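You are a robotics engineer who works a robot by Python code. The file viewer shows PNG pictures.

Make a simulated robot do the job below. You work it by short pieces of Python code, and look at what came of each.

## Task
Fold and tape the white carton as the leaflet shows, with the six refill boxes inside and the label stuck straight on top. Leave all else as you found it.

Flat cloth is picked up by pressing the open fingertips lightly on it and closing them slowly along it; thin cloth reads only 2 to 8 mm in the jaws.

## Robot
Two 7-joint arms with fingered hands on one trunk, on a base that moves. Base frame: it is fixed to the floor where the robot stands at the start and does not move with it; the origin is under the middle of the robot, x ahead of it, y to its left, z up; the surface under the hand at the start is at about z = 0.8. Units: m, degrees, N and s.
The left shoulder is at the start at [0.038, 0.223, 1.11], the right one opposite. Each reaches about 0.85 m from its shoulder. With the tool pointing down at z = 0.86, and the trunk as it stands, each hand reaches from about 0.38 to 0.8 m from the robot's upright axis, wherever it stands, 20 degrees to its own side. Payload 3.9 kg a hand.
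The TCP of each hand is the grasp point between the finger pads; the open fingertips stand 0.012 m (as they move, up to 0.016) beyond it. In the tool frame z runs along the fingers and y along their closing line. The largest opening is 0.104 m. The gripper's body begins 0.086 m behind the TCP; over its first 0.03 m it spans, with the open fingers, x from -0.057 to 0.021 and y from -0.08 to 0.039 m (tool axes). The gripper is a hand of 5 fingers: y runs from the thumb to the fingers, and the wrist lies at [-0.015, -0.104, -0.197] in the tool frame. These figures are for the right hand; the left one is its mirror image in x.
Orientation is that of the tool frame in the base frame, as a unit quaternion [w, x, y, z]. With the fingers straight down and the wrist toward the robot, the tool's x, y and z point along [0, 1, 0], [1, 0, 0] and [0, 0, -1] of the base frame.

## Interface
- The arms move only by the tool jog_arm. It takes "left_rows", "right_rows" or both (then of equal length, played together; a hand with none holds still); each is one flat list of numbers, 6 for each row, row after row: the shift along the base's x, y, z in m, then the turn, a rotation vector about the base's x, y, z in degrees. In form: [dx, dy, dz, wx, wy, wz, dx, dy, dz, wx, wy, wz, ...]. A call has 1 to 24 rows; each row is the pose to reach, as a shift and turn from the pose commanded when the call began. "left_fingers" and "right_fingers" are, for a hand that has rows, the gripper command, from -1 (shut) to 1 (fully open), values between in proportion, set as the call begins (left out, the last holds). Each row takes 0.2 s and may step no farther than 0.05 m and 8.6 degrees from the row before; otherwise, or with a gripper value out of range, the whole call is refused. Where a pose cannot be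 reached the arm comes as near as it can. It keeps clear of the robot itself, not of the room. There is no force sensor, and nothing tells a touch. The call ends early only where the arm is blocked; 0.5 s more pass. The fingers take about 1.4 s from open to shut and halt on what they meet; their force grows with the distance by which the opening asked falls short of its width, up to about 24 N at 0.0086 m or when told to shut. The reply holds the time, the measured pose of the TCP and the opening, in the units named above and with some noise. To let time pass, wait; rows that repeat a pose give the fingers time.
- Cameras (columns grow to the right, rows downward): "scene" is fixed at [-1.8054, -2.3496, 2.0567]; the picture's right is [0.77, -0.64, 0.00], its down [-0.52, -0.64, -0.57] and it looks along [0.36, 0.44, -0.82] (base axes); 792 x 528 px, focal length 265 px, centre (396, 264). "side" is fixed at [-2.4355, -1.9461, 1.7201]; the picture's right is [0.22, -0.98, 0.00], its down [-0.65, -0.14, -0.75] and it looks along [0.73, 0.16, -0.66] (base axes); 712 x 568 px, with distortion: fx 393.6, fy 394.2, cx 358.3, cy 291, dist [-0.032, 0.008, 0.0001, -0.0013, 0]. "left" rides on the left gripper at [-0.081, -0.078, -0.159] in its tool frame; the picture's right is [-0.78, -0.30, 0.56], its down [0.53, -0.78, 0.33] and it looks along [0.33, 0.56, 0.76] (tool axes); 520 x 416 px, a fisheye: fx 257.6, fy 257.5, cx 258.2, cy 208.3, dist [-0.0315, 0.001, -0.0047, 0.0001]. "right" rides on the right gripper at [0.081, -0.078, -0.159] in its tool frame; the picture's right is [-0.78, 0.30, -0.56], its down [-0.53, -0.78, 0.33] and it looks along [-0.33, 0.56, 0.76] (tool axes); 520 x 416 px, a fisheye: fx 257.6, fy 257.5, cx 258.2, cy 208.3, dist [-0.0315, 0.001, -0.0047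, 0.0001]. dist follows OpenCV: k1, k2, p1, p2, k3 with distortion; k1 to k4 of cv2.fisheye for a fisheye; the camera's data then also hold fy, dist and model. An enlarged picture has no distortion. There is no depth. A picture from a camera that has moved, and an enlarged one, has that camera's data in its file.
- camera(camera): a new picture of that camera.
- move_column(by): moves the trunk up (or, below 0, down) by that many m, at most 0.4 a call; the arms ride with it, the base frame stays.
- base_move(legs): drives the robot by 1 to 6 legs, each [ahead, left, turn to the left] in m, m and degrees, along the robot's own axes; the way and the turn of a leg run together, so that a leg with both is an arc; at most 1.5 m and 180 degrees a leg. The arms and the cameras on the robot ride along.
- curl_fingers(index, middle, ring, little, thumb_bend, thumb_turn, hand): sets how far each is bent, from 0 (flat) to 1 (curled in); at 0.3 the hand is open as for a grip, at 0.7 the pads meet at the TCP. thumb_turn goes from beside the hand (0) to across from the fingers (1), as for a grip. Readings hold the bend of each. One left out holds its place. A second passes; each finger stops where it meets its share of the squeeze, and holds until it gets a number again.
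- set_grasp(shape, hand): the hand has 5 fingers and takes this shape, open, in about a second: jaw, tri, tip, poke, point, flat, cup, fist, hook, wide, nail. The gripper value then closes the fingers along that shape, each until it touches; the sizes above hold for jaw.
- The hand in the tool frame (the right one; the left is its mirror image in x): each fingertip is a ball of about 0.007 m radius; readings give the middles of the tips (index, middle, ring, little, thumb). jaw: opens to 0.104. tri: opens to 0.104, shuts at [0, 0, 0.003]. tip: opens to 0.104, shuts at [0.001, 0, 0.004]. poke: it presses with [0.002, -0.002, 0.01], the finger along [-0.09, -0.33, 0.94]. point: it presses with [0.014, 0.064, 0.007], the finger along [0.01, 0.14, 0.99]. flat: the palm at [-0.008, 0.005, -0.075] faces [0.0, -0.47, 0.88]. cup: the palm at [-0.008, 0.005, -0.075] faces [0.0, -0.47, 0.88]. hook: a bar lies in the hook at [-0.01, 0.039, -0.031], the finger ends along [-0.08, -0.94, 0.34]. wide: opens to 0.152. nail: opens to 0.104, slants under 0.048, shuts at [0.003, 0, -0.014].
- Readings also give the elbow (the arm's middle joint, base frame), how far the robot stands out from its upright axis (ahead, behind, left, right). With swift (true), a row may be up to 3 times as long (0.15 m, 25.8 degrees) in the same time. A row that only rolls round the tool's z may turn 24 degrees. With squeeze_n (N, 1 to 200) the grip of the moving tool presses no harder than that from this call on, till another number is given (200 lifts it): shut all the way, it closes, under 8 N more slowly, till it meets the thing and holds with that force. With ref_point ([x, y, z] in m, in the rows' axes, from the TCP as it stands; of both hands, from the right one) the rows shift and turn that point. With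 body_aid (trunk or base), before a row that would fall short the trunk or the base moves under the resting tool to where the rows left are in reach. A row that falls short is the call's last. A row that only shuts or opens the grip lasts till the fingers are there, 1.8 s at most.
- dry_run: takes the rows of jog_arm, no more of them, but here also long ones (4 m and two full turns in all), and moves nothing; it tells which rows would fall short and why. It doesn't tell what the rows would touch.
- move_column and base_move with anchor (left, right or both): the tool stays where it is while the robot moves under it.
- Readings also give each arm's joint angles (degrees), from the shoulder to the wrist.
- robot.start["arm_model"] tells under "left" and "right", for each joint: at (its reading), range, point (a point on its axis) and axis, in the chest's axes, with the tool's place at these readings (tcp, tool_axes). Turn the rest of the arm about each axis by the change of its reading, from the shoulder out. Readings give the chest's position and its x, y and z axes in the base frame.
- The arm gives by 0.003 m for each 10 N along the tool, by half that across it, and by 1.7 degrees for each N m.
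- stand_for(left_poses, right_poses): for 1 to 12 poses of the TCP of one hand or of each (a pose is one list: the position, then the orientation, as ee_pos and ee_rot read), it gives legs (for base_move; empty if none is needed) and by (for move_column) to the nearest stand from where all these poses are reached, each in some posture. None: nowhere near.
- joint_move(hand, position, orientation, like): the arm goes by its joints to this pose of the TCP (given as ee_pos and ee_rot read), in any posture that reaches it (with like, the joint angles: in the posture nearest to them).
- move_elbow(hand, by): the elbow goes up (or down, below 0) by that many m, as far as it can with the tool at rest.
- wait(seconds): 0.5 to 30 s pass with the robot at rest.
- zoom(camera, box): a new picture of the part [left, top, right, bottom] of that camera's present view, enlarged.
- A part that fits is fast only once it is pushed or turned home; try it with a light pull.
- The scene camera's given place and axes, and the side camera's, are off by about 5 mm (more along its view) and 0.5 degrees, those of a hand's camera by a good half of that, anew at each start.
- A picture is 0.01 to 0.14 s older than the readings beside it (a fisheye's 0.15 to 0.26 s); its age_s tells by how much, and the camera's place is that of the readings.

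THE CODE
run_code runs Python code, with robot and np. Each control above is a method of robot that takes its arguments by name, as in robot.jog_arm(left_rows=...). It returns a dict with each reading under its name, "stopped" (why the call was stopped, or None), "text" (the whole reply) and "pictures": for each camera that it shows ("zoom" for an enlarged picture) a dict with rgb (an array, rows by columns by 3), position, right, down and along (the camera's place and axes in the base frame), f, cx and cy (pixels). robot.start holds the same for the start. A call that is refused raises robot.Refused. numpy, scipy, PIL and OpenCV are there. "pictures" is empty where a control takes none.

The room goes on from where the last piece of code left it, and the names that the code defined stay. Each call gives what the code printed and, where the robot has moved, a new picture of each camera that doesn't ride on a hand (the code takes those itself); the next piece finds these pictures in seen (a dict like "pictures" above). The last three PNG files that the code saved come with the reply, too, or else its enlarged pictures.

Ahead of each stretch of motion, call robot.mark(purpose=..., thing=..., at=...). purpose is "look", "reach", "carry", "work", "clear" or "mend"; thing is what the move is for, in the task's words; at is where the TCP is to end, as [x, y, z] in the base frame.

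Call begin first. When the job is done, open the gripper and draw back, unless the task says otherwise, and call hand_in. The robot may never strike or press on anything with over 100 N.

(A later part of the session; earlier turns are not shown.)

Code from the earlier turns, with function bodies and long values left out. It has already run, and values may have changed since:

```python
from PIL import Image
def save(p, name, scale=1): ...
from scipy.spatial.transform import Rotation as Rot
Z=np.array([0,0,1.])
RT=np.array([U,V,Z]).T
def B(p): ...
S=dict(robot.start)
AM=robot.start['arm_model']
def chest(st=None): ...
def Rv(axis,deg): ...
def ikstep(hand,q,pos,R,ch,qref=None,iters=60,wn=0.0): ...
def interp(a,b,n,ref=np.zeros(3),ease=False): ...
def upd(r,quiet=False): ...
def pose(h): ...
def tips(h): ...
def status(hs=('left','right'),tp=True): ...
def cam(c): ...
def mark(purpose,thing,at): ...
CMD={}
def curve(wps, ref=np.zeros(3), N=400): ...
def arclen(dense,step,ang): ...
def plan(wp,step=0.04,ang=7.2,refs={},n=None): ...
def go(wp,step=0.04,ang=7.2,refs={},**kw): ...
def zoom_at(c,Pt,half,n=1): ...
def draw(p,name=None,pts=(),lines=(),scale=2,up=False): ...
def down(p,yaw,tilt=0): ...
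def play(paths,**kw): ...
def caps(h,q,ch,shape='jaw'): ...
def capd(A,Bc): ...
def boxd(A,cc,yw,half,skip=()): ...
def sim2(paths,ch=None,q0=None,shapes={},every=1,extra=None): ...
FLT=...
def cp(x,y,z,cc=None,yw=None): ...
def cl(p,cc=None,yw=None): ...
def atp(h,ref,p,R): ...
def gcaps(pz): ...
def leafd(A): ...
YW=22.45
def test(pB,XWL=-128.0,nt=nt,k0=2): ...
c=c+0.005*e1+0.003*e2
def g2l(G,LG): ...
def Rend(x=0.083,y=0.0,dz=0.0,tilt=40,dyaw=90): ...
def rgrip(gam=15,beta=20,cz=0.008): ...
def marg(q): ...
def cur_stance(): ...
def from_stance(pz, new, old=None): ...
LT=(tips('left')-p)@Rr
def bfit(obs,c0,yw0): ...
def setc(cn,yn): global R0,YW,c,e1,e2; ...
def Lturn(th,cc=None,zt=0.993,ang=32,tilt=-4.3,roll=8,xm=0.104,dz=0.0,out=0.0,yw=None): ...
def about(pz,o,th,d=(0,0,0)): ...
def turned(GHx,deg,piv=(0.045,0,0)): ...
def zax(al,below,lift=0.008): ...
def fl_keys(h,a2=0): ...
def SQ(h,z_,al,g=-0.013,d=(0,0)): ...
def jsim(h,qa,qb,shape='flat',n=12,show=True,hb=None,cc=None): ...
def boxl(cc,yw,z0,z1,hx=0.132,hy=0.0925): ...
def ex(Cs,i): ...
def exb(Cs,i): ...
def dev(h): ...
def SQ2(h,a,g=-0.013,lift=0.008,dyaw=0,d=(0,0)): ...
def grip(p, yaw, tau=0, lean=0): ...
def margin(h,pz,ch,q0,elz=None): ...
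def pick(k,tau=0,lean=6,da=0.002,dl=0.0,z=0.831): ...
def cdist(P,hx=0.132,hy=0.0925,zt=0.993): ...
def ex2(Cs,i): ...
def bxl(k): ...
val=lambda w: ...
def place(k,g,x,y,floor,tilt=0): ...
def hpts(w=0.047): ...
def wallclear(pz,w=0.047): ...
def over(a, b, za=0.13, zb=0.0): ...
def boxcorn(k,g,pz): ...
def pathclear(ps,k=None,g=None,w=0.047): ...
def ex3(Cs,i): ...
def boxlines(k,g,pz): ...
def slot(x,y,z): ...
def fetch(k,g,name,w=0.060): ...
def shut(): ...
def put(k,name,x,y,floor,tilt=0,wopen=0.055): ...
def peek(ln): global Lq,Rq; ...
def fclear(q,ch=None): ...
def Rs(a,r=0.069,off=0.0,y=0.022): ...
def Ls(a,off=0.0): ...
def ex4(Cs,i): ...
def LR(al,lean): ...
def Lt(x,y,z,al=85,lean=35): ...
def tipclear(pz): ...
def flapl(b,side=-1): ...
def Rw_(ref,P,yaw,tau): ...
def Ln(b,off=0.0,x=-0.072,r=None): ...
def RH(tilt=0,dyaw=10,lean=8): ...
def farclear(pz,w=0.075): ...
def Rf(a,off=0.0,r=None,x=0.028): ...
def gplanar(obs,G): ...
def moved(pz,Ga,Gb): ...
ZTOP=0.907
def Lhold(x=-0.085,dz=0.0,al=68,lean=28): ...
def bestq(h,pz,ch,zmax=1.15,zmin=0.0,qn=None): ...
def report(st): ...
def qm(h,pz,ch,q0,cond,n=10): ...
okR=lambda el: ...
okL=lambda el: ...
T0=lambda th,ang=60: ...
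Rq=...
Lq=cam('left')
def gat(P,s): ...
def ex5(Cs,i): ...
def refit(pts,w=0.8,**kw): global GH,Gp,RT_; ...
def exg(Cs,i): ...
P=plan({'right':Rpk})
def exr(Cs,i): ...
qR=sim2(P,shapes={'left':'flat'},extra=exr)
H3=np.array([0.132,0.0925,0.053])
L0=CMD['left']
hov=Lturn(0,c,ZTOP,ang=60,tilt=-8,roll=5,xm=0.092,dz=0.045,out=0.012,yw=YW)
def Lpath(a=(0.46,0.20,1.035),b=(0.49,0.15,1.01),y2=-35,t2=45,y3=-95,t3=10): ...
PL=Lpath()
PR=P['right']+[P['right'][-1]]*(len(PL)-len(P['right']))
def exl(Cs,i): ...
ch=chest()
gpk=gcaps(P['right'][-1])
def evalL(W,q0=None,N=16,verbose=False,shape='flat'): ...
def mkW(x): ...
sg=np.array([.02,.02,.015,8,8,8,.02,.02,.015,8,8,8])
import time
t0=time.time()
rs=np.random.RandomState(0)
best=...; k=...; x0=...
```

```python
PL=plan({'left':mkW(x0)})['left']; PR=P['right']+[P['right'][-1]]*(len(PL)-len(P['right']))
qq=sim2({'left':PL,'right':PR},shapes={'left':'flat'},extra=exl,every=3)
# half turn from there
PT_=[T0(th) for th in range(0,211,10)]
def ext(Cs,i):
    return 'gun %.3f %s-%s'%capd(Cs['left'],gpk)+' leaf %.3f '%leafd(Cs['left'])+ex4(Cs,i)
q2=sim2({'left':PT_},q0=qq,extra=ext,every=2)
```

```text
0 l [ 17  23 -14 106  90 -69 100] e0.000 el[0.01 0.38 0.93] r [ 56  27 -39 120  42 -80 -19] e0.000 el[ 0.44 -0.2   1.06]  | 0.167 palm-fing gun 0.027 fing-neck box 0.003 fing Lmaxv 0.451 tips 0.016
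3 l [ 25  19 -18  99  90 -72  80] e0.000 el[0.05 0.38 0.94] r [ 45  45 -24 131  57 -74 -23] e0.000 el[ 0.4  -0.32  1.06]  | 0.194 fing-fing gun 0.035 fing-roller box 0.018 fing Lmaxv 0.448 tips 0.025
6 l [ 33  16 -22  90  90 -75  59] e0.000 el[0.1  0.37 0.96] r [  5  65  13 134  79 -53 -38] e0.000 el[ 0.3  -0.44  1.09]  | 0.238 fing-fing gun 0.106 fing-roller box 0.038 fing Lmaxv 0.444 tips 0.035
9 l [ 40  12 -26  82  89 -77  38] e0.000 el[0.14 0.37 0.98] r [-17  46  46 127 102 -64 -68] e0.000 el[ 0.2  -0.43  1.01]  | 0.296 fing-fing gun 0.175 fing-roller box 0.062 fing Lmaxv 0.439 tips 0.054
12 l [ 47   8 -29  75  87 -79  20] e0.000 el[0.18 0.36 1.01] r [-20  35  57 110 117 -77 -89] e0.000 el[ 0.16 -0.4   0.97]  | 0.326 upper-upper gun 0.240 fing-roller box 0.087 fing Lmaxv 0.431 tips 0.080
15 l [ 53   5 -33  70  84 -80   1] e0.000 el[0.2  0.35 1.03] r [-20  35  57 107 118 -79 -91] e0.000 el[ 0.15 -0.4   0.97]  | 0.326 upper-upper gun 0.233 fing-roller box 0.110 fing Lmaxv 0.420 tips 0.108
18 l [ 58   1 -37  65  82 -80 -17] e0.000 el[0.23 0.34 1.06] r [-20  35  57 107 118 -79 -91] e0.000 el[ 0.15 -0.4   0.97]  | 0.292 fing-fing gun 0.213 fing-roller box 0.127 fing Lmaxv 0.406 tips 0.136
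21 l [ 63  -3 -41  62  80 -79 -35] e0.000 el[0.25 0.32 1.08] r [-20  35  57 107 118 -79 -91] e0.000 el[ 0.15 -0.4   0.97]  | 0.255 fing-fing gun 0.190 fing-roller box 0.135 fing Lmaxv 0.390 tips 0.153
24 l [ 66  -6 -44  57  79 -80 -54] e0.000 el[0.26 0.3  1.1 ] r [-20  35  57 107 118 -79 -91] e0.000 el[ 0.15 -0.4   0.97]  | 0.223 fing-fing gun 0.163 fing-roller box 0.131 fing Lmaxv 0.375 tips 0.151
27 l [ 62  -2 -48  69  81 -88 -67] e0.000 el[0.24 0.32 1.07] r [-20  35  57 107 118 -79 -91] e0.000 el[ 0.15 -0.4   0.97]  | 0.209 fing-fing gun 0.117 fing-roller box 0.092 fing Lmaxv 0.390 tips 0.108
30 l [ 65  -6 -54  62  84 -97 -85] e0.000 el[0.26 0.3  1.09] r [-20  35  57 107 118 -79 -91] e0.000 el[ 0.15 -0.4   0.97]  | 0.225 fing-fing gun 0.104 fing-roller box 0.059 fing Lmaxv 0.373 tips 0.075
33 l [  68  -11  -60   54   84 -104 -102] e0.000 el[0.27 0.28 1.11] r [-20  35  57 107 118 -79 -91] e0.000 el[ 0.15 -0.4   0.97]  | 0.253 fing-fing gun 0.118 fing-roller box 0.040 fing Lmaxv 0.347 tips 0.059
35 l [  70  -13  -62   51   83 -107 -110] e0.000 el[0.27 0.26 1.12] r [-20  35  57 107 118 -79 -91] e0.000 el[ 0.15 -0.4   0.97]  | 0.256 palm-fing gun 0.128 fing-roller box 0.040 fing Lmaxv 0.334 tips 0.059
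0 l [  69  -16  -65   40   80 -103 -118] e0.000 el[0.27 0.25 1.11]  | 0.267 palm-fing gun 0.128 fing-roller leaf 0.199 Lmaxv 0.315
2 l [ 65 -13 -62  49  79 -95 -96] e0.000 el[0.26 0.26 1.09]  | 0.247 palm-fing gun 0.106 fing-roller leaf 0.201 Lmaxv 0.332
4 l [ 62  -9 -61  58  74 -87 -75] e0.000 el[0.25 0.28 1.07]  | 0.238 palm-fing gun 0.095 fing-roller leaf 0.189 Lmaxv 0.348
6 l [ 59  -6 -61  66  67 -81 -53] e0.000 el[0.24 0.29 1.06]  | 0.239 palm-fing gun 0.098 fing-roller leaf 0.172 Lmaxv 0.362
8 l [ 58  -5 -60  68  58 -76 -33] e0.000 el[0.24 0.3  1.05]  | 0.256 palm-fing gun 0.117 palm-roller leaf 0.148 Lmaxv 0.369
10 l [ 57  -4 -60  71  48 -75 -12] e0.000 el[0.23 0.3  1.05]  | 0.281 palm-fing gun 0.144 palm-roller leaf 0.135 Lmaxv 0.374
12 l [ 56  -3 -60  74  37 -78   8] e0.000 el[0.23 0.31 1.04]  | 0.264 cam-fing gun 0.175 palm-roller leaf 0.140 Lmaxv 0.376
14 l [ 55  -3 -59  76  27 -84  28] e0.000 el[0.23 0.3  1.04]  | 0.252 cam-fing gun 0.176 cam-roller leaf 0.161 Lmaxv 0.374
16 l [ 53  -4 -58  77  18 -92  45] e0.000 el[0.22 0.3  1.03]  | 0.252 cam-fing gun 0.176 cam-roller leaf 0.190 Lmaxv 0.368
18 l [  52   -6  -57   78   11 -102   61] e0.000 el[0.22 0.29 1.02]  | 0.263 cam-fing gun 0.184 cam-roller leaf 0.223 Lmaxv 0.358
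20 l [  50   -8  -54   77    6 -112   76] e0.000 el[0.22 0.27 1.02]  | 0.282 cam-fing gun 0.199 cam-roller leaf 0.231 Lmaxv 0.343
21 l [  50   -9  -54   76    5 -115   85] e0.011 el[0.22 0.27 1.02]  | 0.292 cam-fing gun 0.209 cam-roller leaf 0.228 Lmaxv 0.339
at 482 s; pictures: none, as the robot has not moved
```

```python
def Lpull(x,y,z,yaw=-22,tilt=-16,roll=0):
    Rr=down([0,0,0],yaw,tilt)[1]@Rv([0,1,0],roll); return atp('left',LT[0],cp(x,y,z),Rr)
pz=Lpull(-0.022,0.110,0.886)
print(cl(np.array([pz[0]+pz[1]@t for t in LT])).round(4), pz[0])
hovP=Lpull(-0.022,0.116,0.94,tilt=-8)
W=[(L0[0]+np.array([-0.010,0.004,0.02]),L0[1]), (np.array([0.50,0.185,1.01]),down([0,0,0],-42,50)[1]@Rv(Z,8)), hovP]
PL=plan({'left':W})['left']; print(len(PL))
PR=P['right']+[P['right'][-1]]*(len(PL)-len(P['right']))
qq=sim2({'left':PL,'right':PR},shapes={'left':'flat'},extra=lambda Cs,i:exl(Cs,i)+' leaf %.3f'%leafd(Cs['left']),every=2)
pe=Lpull(-0.035,0.01,0.886,yaw=-15)
P2=interp(hovP,pz,2)+interp(pz,pe,4)
q2=sim2({'left':P2},q0=qq,extra=ext)
```

```text
[[-0.022   0.11    0.886 ]
 [-0.0346  0.1251  0.8812]
 [-0.0463  0.1451  0.8924]
 [-0.0694  0.1381  0.9088]
 [-0.0824 -0.0041  0.9235]] [0.5786 0.1864 0.9031]
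34
0 l [ 17  23 -14 106  90 -69  99] e0.000 el[0.01 0.38 0.93] r [ 56  27 -39 120  42 -80 -19] e0.000 el[ 0.44 -0.2   1.06]  | 0.167 palm-fing gun 0.026 fing-neck box 0.002 fing Lmaxv 0.450 tips 0.015 leaf 0.319
2 l [ 18  23 -15 106  88 -68  89] e0.000 el[0.02 0.38 0.93] r [ 50  39 -30 128  51 -78 -21] e0.000 el[ 0.42 -0.27  1.06]  | 0.192 fing-fing gun 0.035 fing-roller box 0.014 fing Lmaxv 0.451 tips 0.023 leaf 0.317
4 l [ 20  22 -15 105  87 -67  76] e0.000 el[0.02 0.38 0.94] r [ 38  53 -16 133  63 -68 -25] e0.000 el[ 0.38 -0.36  1.07]  | 0.228 fing-fing gun 0.092 fing-roller box 0.025 fing Lmaxv 0.450 tips 0.027 leaf 0.312
6 l [ 21  21 -16 105  85 -65  63] e0.000 el[0.03 0.38 0.94] r [  5  65  13 134  79 -53 -38] e0.000 el[ 0.3  -0.44  1.09]  | 0.275 fing-fing gun 0.154 fing-roller box 0.041 fing Lmaxv 0.450 tips 0.036 leaf 0.309
8 l [ 22  21 -17 104  84 -63  50] e0.000 el[0.04 0.38 0.94] r [-14  52  39 130  96 -60 -59] e0.000 el[ 0.23 -0.44  1.03]  | 0.326 upper-upper gun 0.214 fing-roller box 0.060 fing Lmaxv 0.449 tips 0.050 leaf 0.307
10 l [ 23  20 -17 104  83 -62  37] e0.000 el[0.04 0.38 0.94] r [-19  41  51 122 108 -68 -76] e0.000 el[ 0.18 -0.42  0.99]  | 0.326 upper-upper gun 0.271 fing-roller box 0.080 fing Lmaxv 0.448 tips 0.068 leaf 0.307
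12 l [ 23  20 -18 105  82 -60  24] e0.000 el[0.05 0.38 0.94] r [-20  35  57 110 117 -77 -89] e0.000 el[ 0.16 -0.4   0.97]  | 0.326 upper-upper gun 0.322 fing-roller box 0.096 palm Lmaxv 0.447 tips 0.090 leaf 0.307
14 l [ 24  19 -19 105  82 -58  11] e0.000 el[0.05 0.38 0.94] r [-20  35  57 107 118 -79 -91] e0.000 el[ 0.15 -0.4   0.97]  | 0.326 upper-upper gun 0.331 fing-roller box 0.106 palm Lmaxv 0.446 tips 0.111 leaf 0.307
16 l [ 24  19 -19 105  82 -56  -3] e0.000 el[0.05 0.37 0.94] r [-20  35  57 107 118 -79 -91] e0.000 el[ 0.15 -0.4   0.97]  | 0.326 upper-upper gun 0.327 fing-roller box 0.114 palm Lmaxv 0.444 tips 0.134 leaf 0.308
18 l [ 24  18 -20 105  83 -54 -18] e0.000 el[0.06 0.37 0.94] r [-20  35  57 107 118 -79 -91] e0.000 el[ 0.15 -0.4   0.97]  | 0.326 upper-upper gun 0.320 fing-roller box 0.115 wrist Lmaxv 0.442 tips 0.156 leaf 0.308
20 l [ 25  18 -21 104  84 -53 -32] e0.000 el[0.06 0.37 0.94] r [-20  35  57 107 118 -79 -91] e0.000 el[ 0.15 -0.4   0.97]  | 0.326 upper-upper gun 0.310 fing-roller box 0.114 wrist Lmaxv 0.439 tips 0.174 leaf 0.308
22 l [ 26  16 -22 102  85 -52 -48] e0.000 el[0.07 0.36 0.94] r [-20  35  57 107 118 -79 -91] e0.000 el[ 0.15 -0.4   0.97]  | 0.326 upper-upper gun 0.297 fing-roller box 0.110 wrist Lmaxv 0.434 tips 0.186 leaf 0.303
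24 l [ 31  14 -26  97  79 -51 -50] e0.000 el[0.1  0.36 0.95] r [-20  35  57 107 118 -79 -91] e0.000 el[ 0.15 -0.4   0.97]  | 0.326 upper-upper gun 0.279 fing-roller box 0.105 wrist Lmaxv 0.433 tips 0.174 leaf 0.264
26 l [ 37  13 -32  95  62 -55 -31] e0.000 el[0.12 0.37 0.97] r [-20  35  57 107 118 -79 -91] e0.000 el[ 0.15 -0.4   0.97]  | 0.326 upper-upper gun 0.268 fing-roller box 0.111 wrist Lmaxv 0.439 tips 0.147 leaf 0.224
28 l [ 44  10 -37  91  50 -65 -16] e0.000 el[0.16 0.36 0.99] r [-20  35  57 107 118 -79 -91] e0.000 el[ 0.15 -0.4   0.97]  | 0.326 upper-upper gun 0.264 fing-roller box 0.095 fing Lmaxv 0.432 tips 0.117 leaf 0.189
30 l [ 51   5 -41  82  43 -74  -8] e0.000 el[0.2  0.35 1.02] r [-20  35  57 107 118 -79 -91] e0.000 el[ 0.15 -0.4   0.97]  | 0.326 upper-upper gun 0.266 fing-roller box 0.070 fing Lmaxv 0.416 tips 0.089 leaf 0.163
32 l [ 59  -2 -44  67  40 -81  -3] e0.000 el[0.24 0.32 1.06] r [-20  35  57 107 118 -79 -91] e0.000 el[ 0.15 -0.4   0.97]  | 0.325 upper-upper gun 0.276 fing-roller box 0.052 fing Lmaxv 0.390 tips 0.070 leaf 0.145
33 l [ 61  -3 -44  64  40 -82  -2] e0.000 el[0.24 0.31 1.07] r [-20  35  57 107 118 -79 -91] e0.000 el[ 0.15 -0.4   0.97]  | 0.324 upper-upper gun 0.278 fing-roller box 0.050 fing Lmaxv 0.384 tips 0.069 leaf 0.143
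0 l [ 61  -5 -45  58  39 -82  -4] e0.000 el[0.25 0.3  1.07]  | 0.322 upper-upper gun 0.265 cam-roller leaf 0.179 Lmaxv 0.375
1 l [ 62  -7 -47  52  39 -81  -5] e0.000 el[0.25 0.29 1.07]  | 0.320 upper-upper gun 0.249 cam-roller leaf 0.172 Lmaxv 0.363
2 l [ 58  -3 -47  63  38 -85   1] e0.000 el[0.23 0.31 1.05]  | 0.324 upper-upper gun 0.248 cam-roller leaf 0.186 Lmaxv 0.379
3 l [ 54   0 -48  73  37 -89   5] e0.000 el[0.22 0.32 1.03]  | 0.326 upper-upper gun 0.248 cam-roller leaf 0.202 Lmaxv 0.392
4 l [ 51   3 -48  81  36 -92  10] e0.000 el[0.2  0.33 1.02]  | 0.326 upper-upper gun 0.250 cam-roller leaf 0.218 Lmaxv 0.403
5 l [ 48   5 -48  89  35 -95  14] e0.000 el[0.19 0.34 1.01]  | 0.326 upper-upper gun 0.253 cam-roller leaf 0.236 Lmaxv 0.411
at 482 s; pictures: none, as the robot has not moved
```

```python
YP=-36
hovP=Lpull(-0.022,0.116,0.94,yaw=YP,tilt=-10)
print(np.degrees(Rot.from_matrix(hovP[1]@L0[1].T).as_rotvec()))
Lup=(L0[0]+np.array([-0.008,0.004,0.022]),L0[1])
mid=interp(Lup,hovP,2)[0]; mid=(mid[0]+np.array([0,0,0.02]),mid[1])
PL=plan({'left':[Lup,mid,hovP]})['left']; print(len(PL))
PR=P['right']+[P['right'][-1]]*(len(PL)-len(P['right']))
qq=sim2({'left':PL,'right':PR},shapes={'left':'flat'},extra=lambda Cs,i:exl(Cs,i)+' leaf %.3f'%leafd(Cs['left']),every=2)
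pz=Lpull(-0.022,0.112,0.886,yaw=YP); pe=Lpull(-0.035,0.01,0.886,yaw=YP)
print(cl(np.array([pz[0]+pz[1]@t for t in LT])).round(4), pz[0])
P2=interp(hovP,pz,2)+interp(pz,pe,4)
q2=sim2({'left':P2},q0=qq,extra=ext)
```

```text
[ 91.3469 -73.6615 -87.1591]
23
0 l [ 17  23 -14 106  90 -69 100] e0.000 el[0.01 0.38 0.93] r [ 56  27 -39 120  42 -80 -19] e0.000 el[ 0.44 -0.2   1.06]  | 0.166 palm-fing gun 0.024 fing-neck box 0.003 fing Lmaxv 0.450 tips 0.016 leaf 0.318
2 l [ 25  22 -17  99  92 -74  89] e0.000 el[0.04 0.39 0.95] r [ 50  39 -30 128  51 -78 -21] e0.000 el[ 0.42 -0.27  1.06]  | 0.192 fing-fing gun 0.030 fing-roller box 0.012 fing Lmaxv 0.462 tips 0.022 leaf 0.310
4 l [ 32  21 -20  91  92 -79  76] e0.000 el[0.08 0.4  0.97] r [ 38  53 -16 133  63 -68 -25] e0.000 el[ 0.38 -0.36  1.07]  | 0.230 fing-fing gun 0.087 fing-roller box 0.016 fing Lmaxv 0.469 tips 0.023 leaf 0.296
6 l [ 40  19 -24  83  90 -84  63] e0.000 el[0.12 0.4  0.99] r [  5  65  13 134  79 -53 -38] e0.000 el[ 0.3  -0.44  1.09]  | 0.278 fing-fing gun 0.145 fing-roller box 0.023 fing Lmaxv 0.472 tips 0.027 leaf 0.281
8 l [ 48  16 -28  76  88 -87  51] e0.000 el[0.15 0.4  1.01] r [-14  52  39 130  96 -60 -59] e0.000 el[ 0.23 -0.44  1.03]  | 0.326 upper-upper gun 0.201 fing-roller box 0.031 fing Lmaxv 0.471 tips 0.033 leaf 0.265
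10 l [ 54  13 -33  69  84 -89  39] e0.000 el[0.18 0.4  1.04] r [-19  41  51 122 108 -68 -76] e0.000 el[ 0.18 -0.42  0.99]  | 0.326 upper-upper gun 0.255 fing-roller box 0.039 fing Lmaxv 0.465 tips 0.041 leaf 0.248
12 l [ 60  10 -37  62  80 -89  28] e0.000 el[0.21 0.39 1.07] r [-20  35  57 110 117 -77 -89] e0.000 el[ 0.16 -0.4   0.97]  | 0.326 upper-upper gun 0.303 fing-roller box 0.044 fing Lmaxv 0.456 tips 0.048 leaf 0.230
14 l [ 65   7 -42  57  76 -88  16] e0.000 el[0.23 0.37 1.09] r [-20  35  57 107 118 -79 -91] e0.000 el[ 0.15 -0.4   0.97]  | 0.326 upper-upper gun 0.308 fing-roller box 0.048 fing Lmaxv 0.443 tips 0.055 leaf 0.210
16 l [ 68   4 -46  53  72 -86   5] e0.000 el[0.24 0.36 1.1 ] r [-20  35  57 107 118 -79 -91] e0.000 el[ 0.15 -0.4   0.97]  | 0.326 upper-upper gun 0.300 fing-roller box 0.051 fing Lmaxv 0.429 tips 0.066 leaf 0.189
18 l [ 70   1 -50  51  68 -82  -5] e0.000 el[0.25 0.35 1.11] r [-20  35  57 107 118 -79 -91] e0.000 el[ 0.15 -0.4   0.97]  | 0.326 upper-upper gun 0.291 fing-roller box 0.053 fing Lmaxv 0.417 tips 0.076 leaf 0.168
20 l [ 71   0 -54  51  64 -78 -13] e0.000 el[0.26 0.34 1.12] r [-20  35  57 107 118 -79 -91] e0.000 el[ 0.15 -0.4   0.97]  | 0.326 upper-upper gun 0.279 fing-roller box 0.053 fing Lmaxv 0.407 tips 0.070 leaf 0.148
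22 l [ 70  -1 -56  52  61 -76 -18] e0.000 el[0.26 0.33 1.12] r [-20  35  57 107 118 -79 -91] e0.000 el[ 0.15 -0.4   0.97]  | 0.325 upper-upper gun 0.272 fing-roller box 0.051 fing Lmaxv 0.403 tips 0.065 leaf 0.135
[[-0.022   0.112   0.886 ]
 [-0.0306  0.1297  0.8812]
 [-0.0371  0.1519  0.8924]
 [-0.0612  0.1508  0.9088]
 [-0.1082  0.0159  0.9235]] [0.5896 0.1994 0.9031]
0 l [ 70  -3 -58  47  60 -75 -19] e0.000 el[0.26 0.32 1.11]  | 0.324 upper-upper gun 0.278 palm-roller leaf 0.177 Lmaxv 0.390
1 l [ 70  -6 -59  41  59 -74 -21] e0.000 el[0.27 0.3  1.11]  | 0.321 upper-upper gun 0.271 palm-roller leaf 0.170 Lmaxv 0.375
2 l [ 67   0 -60  54  58 -77 -15] e0.000 el[0.25 0.33 1.09]  | 0.325 upper-upper gun 0.265 palm-roller leaf 0.183 Lmaxv 0.403
3 l [ 64   5 -60  65  58 -80 -11] e0.000 el[0.23 0.36 1.08]  | 0.326 upper-upper gun 0.261 palm-roller leaf 0.199 Lmaxv 0.426
4 l [ 62   9 -61  74  57 -82  -7] e0.000 el[0.22 0.37 1.07]  | 0.326 upper-upper gun 0.259 palm-roller leaf 0.215 Lmaxv 0.444
5 l [ 59  12 -61  82  57 -83  -4] e0.000 el[0.2  0.39 1.06]  | 0.326 upper-upper gun 0.259 palm-roller leaf 0.232 Lmaxv 0.460
at 482 s; pictures: none, as the robot has not moved
```

```python
PL=[CMD['left']]*2+PL[:-2]+[PL[-1]] if False else [CMD['left']]+PL
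PR=P['right']+[P['right'][-1]]*(len(PL)-len(P['right']))
mark('reach',"white carton's far wall, to draw it clear of the leaflet",hovP[0])
r=play({'left':PL,'right':PR})
upd(robot.curl_fingers(index=.2,middle=.2,ring=.05,little=.05,thumb_bend=.2,thumb_turn=1,hand='left'))
status(); print(dev('left'),dev('right'))
peek(boxl(c,YW,0.80,0.907,0.132,0.0925))
zs_=zoom_at('scene',cp(0,0,0.88),18,4); save(zs_,'z2.png',1.2); zd_=zoom_at('side',cp(0,0,0.88),24,3); save(zd_,'z.png',1.3)
```

```text
left tcp [0.593  0.2016 0.9484] q [ 70   0 -55  53  60 -76 -18] elbow [0.257 0.337 1.111] bend [0.2, 0.19, 0.01, 0.05, 0.12, 0.24] w 0.0982
   tips [[0.6465, 0.1521, 0.9404], [0.6621, 0.165, 0.9346], [0.6902, 0.1704, 0.9515], [0.6874, 0.1996, 0.9684], [0.5444, 0.1298, 0.9824]]
right tcp [ 0.521  -0.2683  1.0382] q [-17  32  59 108 116 -82 -89] elbow [ 0.161 -0.383  0.959] bend [0.71, 0.71, 0.73, 0.77, 0.7, 1.0] w 0.0185
   tips [[0.5161, -0.2592, 1.038], [0.5309, -0.268, 1.0473], [0.5397, -0.2779, 1.0556], [0.5407, -0.2973, 1.0669], [0.5271, -0.2852, 1.0199]]
t 489.1 robot [0.046 0.018] 24.5 chest [0.025 0.005 1.217] pitch 0.9 [-0.332, 0.06]
(array([ 0.0005,  0.0011, -0.0018]), array([-0., -0., -0.])) (array([-0.    , -0.0014,  0.0015]), array([ 0.3,  0.1, -0.2]))
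at 489 s; pictures: scene, side, h.png, z2.png, z.png
```

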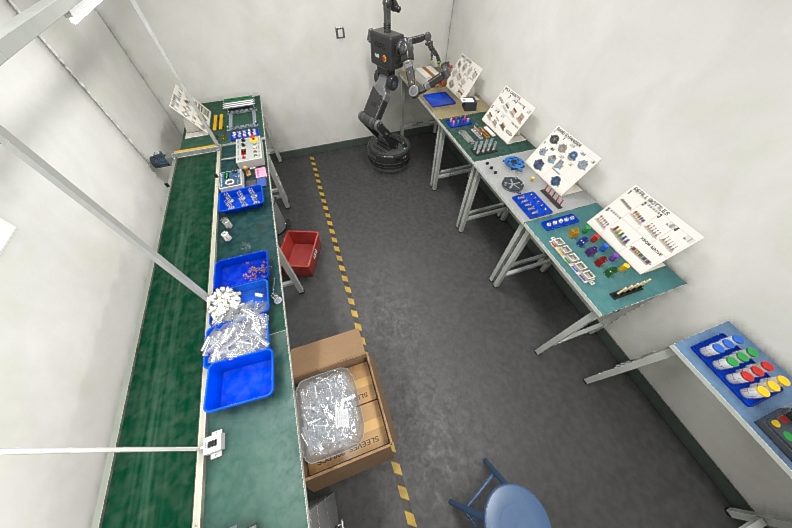

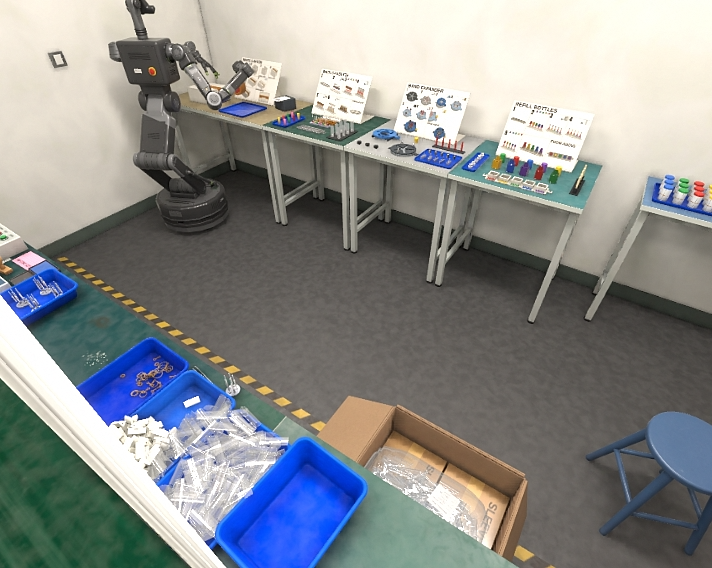

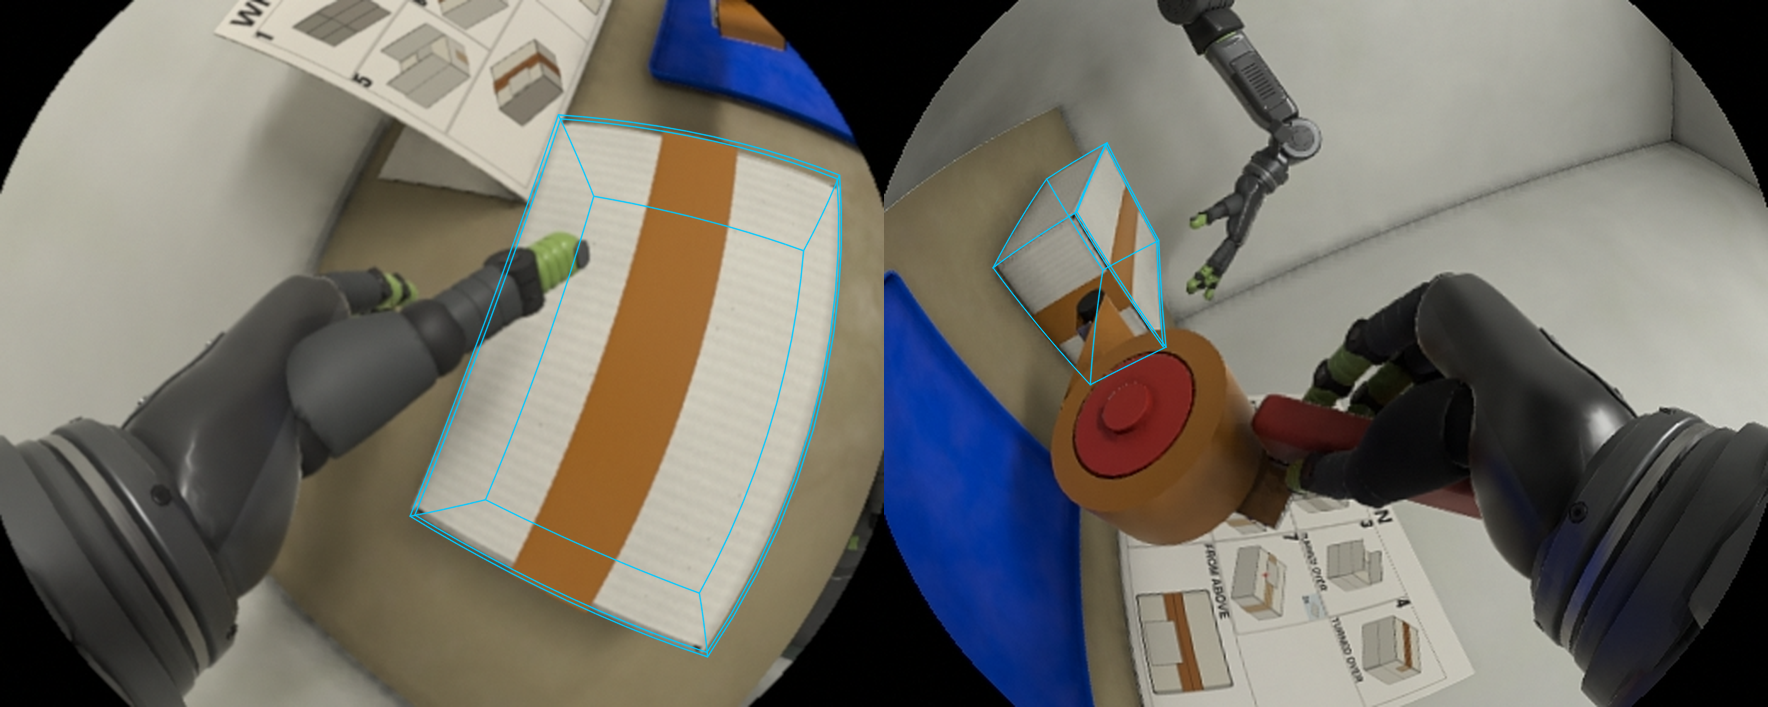

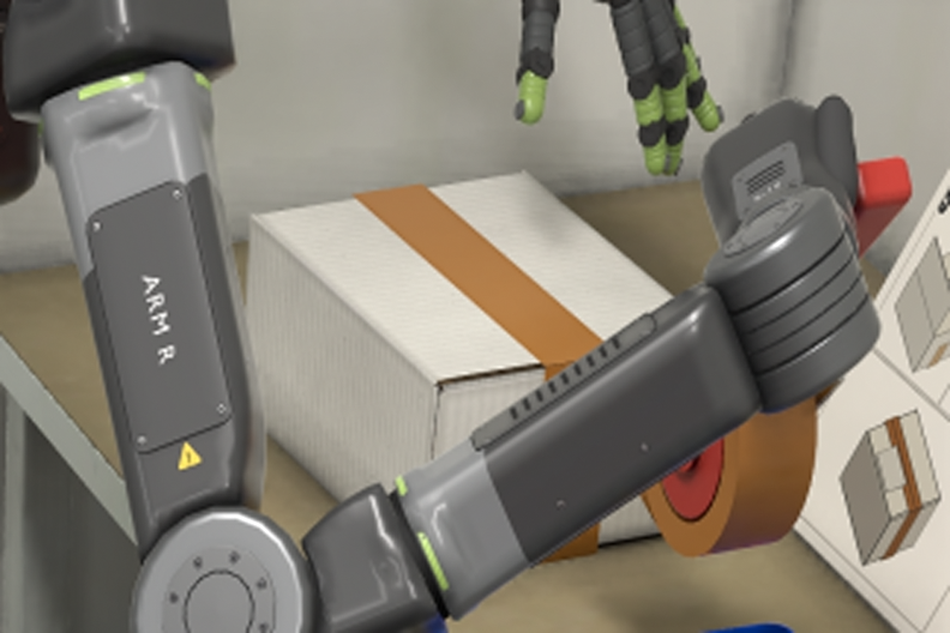

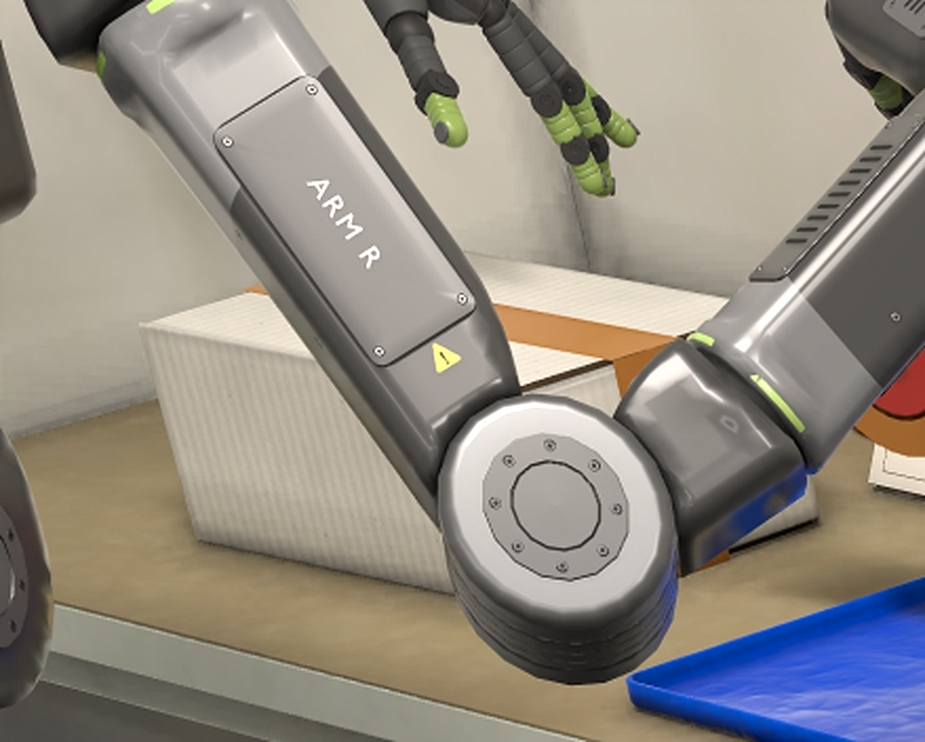

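```python
r=robot.camera(camera='left'); print([k for k in r.keys()]); print(r['text'][:900])
pic=r['pictures']['left']
p,R=pose('left')
Image.fromarray(draw(cam('left'),lines=[[p+R@LT[4],p+R@LT[4]+[0,0,0.002]],[p+R@LT[0],p+R@LT[0]+[0,0,0.002]]],scale=1.7)).save('h.png')
```

```text
['stopped', 'text', 'taken', 'pictures']
taken
at 489 s; pictures: h.png
```

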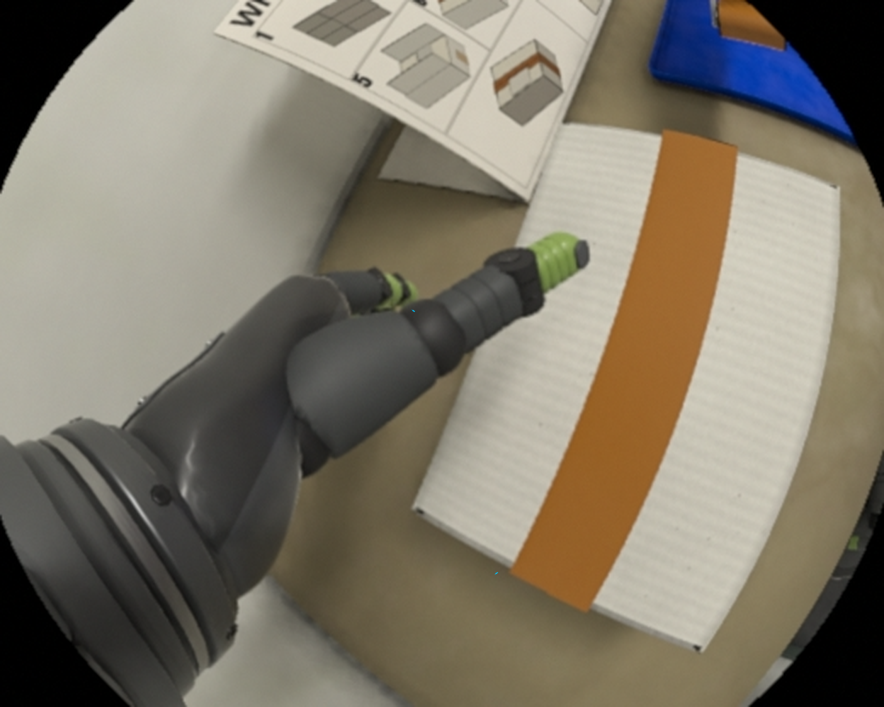

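```python
pz=Lpull(-0.020,0.110,0.885,yaw=YP); pm=Lpull(-0.022,0.095,0.884,yaw=YP); pe=Lpull(-0.034,0.015,0.884,yaw=YP)
mark('reach',"white carton's far wall",pz[0])
r=go({'left':[pz]},step=0.03)
status(('left',)); print(dev('left'), cl(tips('left')).round(3))
if abs(dev('left')[0][2])<0.004:
    mark('work','draw the white carton clear of the leaflet',pe[0])
    r=go({'left':[pm,pe]},step=0.018)
    status(('left',)); print(dev('left'), cl(tips('left')).round(3))
peek(boxl(c,YW,0.80,0.907,0.132,0.0925))
zs_=zoom_at('scene',cp(0,-0.04,0.88),18,4); save(zs_,'z2.png',1.2)
```

```text
left tcp [0.5881 0.1995 0.8991] q [ 72  -3 -66  44  66 -72 -19] elbow [0.264 0.32  1.118] bend [0.2, 0.2, 0.01, 0.06, 0.29, 0.59] w 0.1337
   tips [[0.6406, 0.1506, 0.8838], [0.6528, 0.1655, 0.8784], [0.6851, 0.1683, 0.8922], [0.6839, 0.1965, 0.9109], [0.506, 0.1859, 0.9332]]
t 490.3 robot [0.046 0.018] 24.5 chest [0.024 0.004 1.217] pitch 0.9 [-0.332, 0.06]
(array([ 0.0004,  0.0022, -0.003 ]), array([-0.3, -0.1, -0.1])) [[-0.016  0.115  0.884]
 [-0.03   0.128  0.878]
 [-0.031  0.16   0.892]
 [-0.059  0.161  0.911]
 [-0.06  -0.017  0.933]]
left tcp [0.4938 0.2083 0.901 ] q [ 64  15 -68  81  63 -78  -1] elbow [0.205 0.406 1.082] bend [0.16, 0.2, 0.01, 0.06, 0.22, 0.98] w 0.1303
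   tips [[0.5518, 0.1577, 0.8862], [0.5586, 0.1748, 0.8799], [0.5913, 0.1769, 0.8951], [0.5896, 0.2057, 0.9125], [0.4412, 0.2457, 0.9222]]
t 492.2 robot [0.046 0.018] 24.5 chest [0.023 0.004 1.218] pitch 0.8 [-0.332, 0.06]
(array([ 0.0017,  0.003 , -0.0001]), array([0. , 0.1, 0.2])) [[-0.029  0.026  0.886]
 [-0.045  0.034  0.88 ]
 [-0.045  0.067  0.895]
 [-0.074  0.067  0.913]
 [-0.124 -0.078  0.922]]
at 492 s; pictures: scene, side, h.png, z2.png
```

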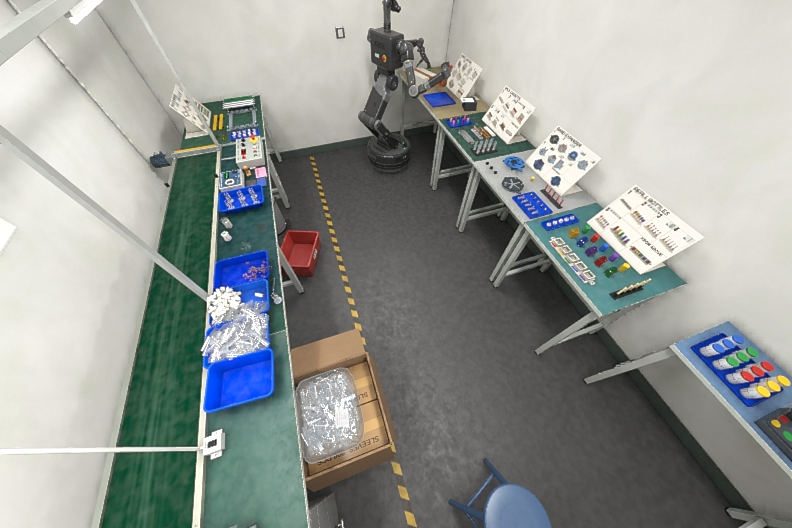

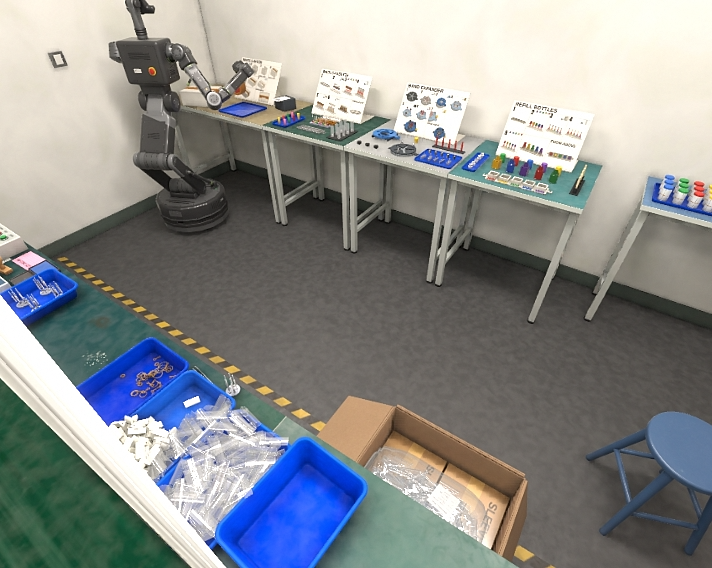

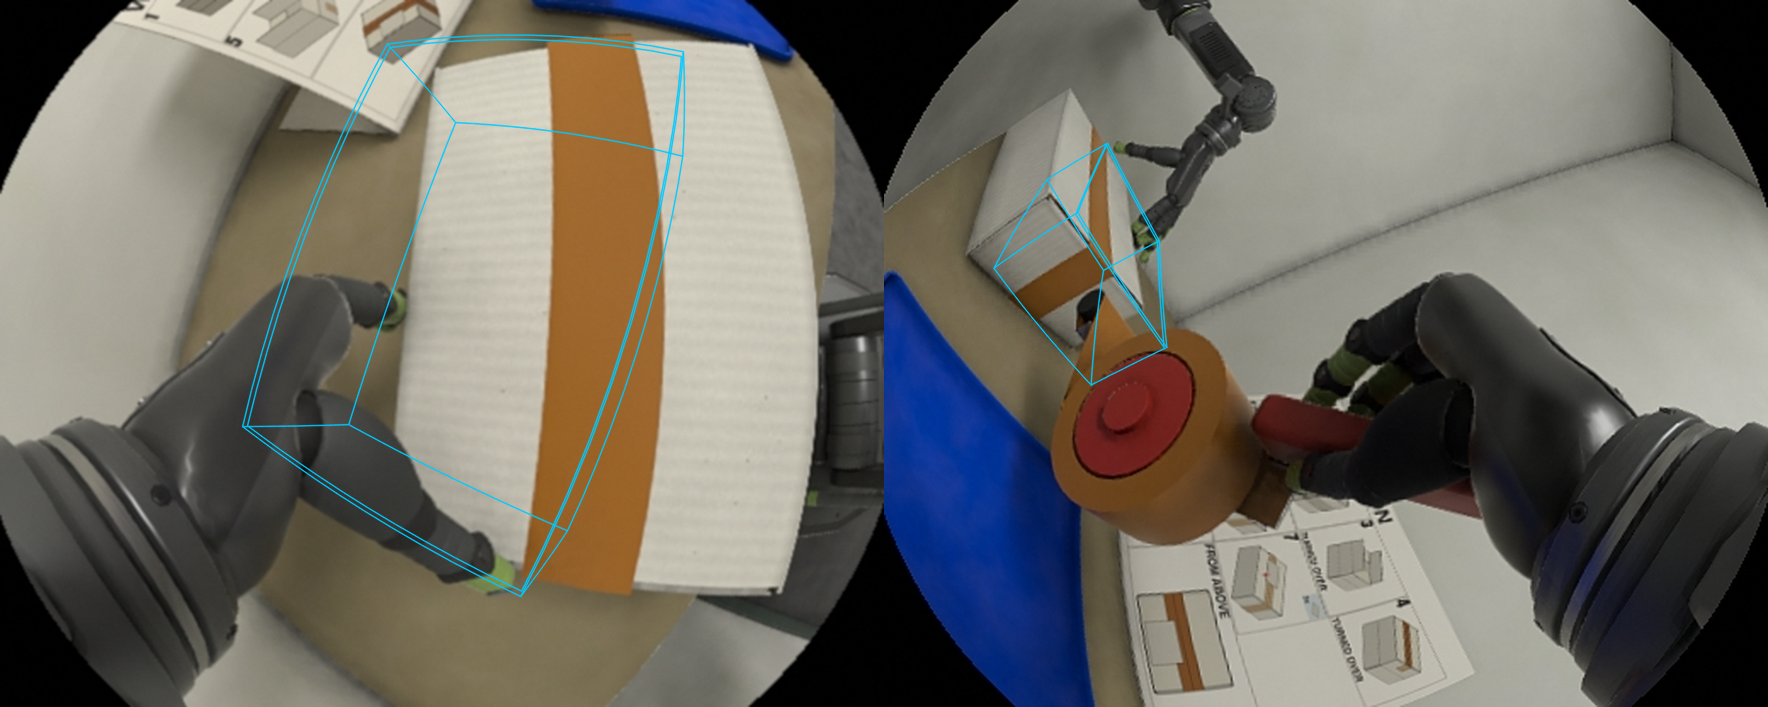

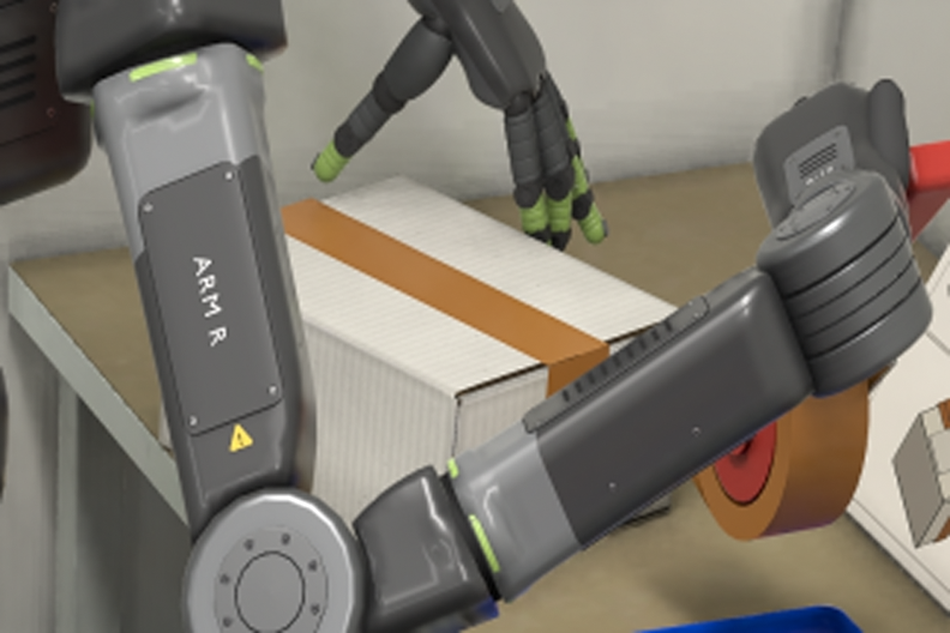

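```python
cn,yn=bfit([(Lq,437,68,1.7,(0.130,0.091,0.906)),(Lq,752,45,1.7,(0.130,-0.091,0.906)),(Lq,781,594,1.7,(-0.132,-0.0925,0.904)),(Rq,166,197,1.7,(0.131,-0.092,0.905)),(Rq,187,89,1.7,(-0.131,-0.092,0.905)),(Rq,84,251,1.7,(0.132,-0.0925,0.80))],c+[-0.06,0,0],YW+15)
setc(cn,yn); print(cl(tips('left')).round(3)); print(np.hypot(*(np.array([0.682,0.022])-c[:2])))
peek(boxl(c,YW,0.80,0.907,0.132,0.0925))
```

```text
res [3.9 3.9 3.  4.5 3.6 4.2] c [0.453 0.115] yaw 19.06
[[-0.008  0.107  0.886]
 [-0.022  0.119  0.88 ]
 [-0.013  0.151  0.895]
 [-0.041  0.159  0.913]
 [-0.127  0.032  0.922]]
0.24716072934631558
at 492 s; pictures: h.png
```

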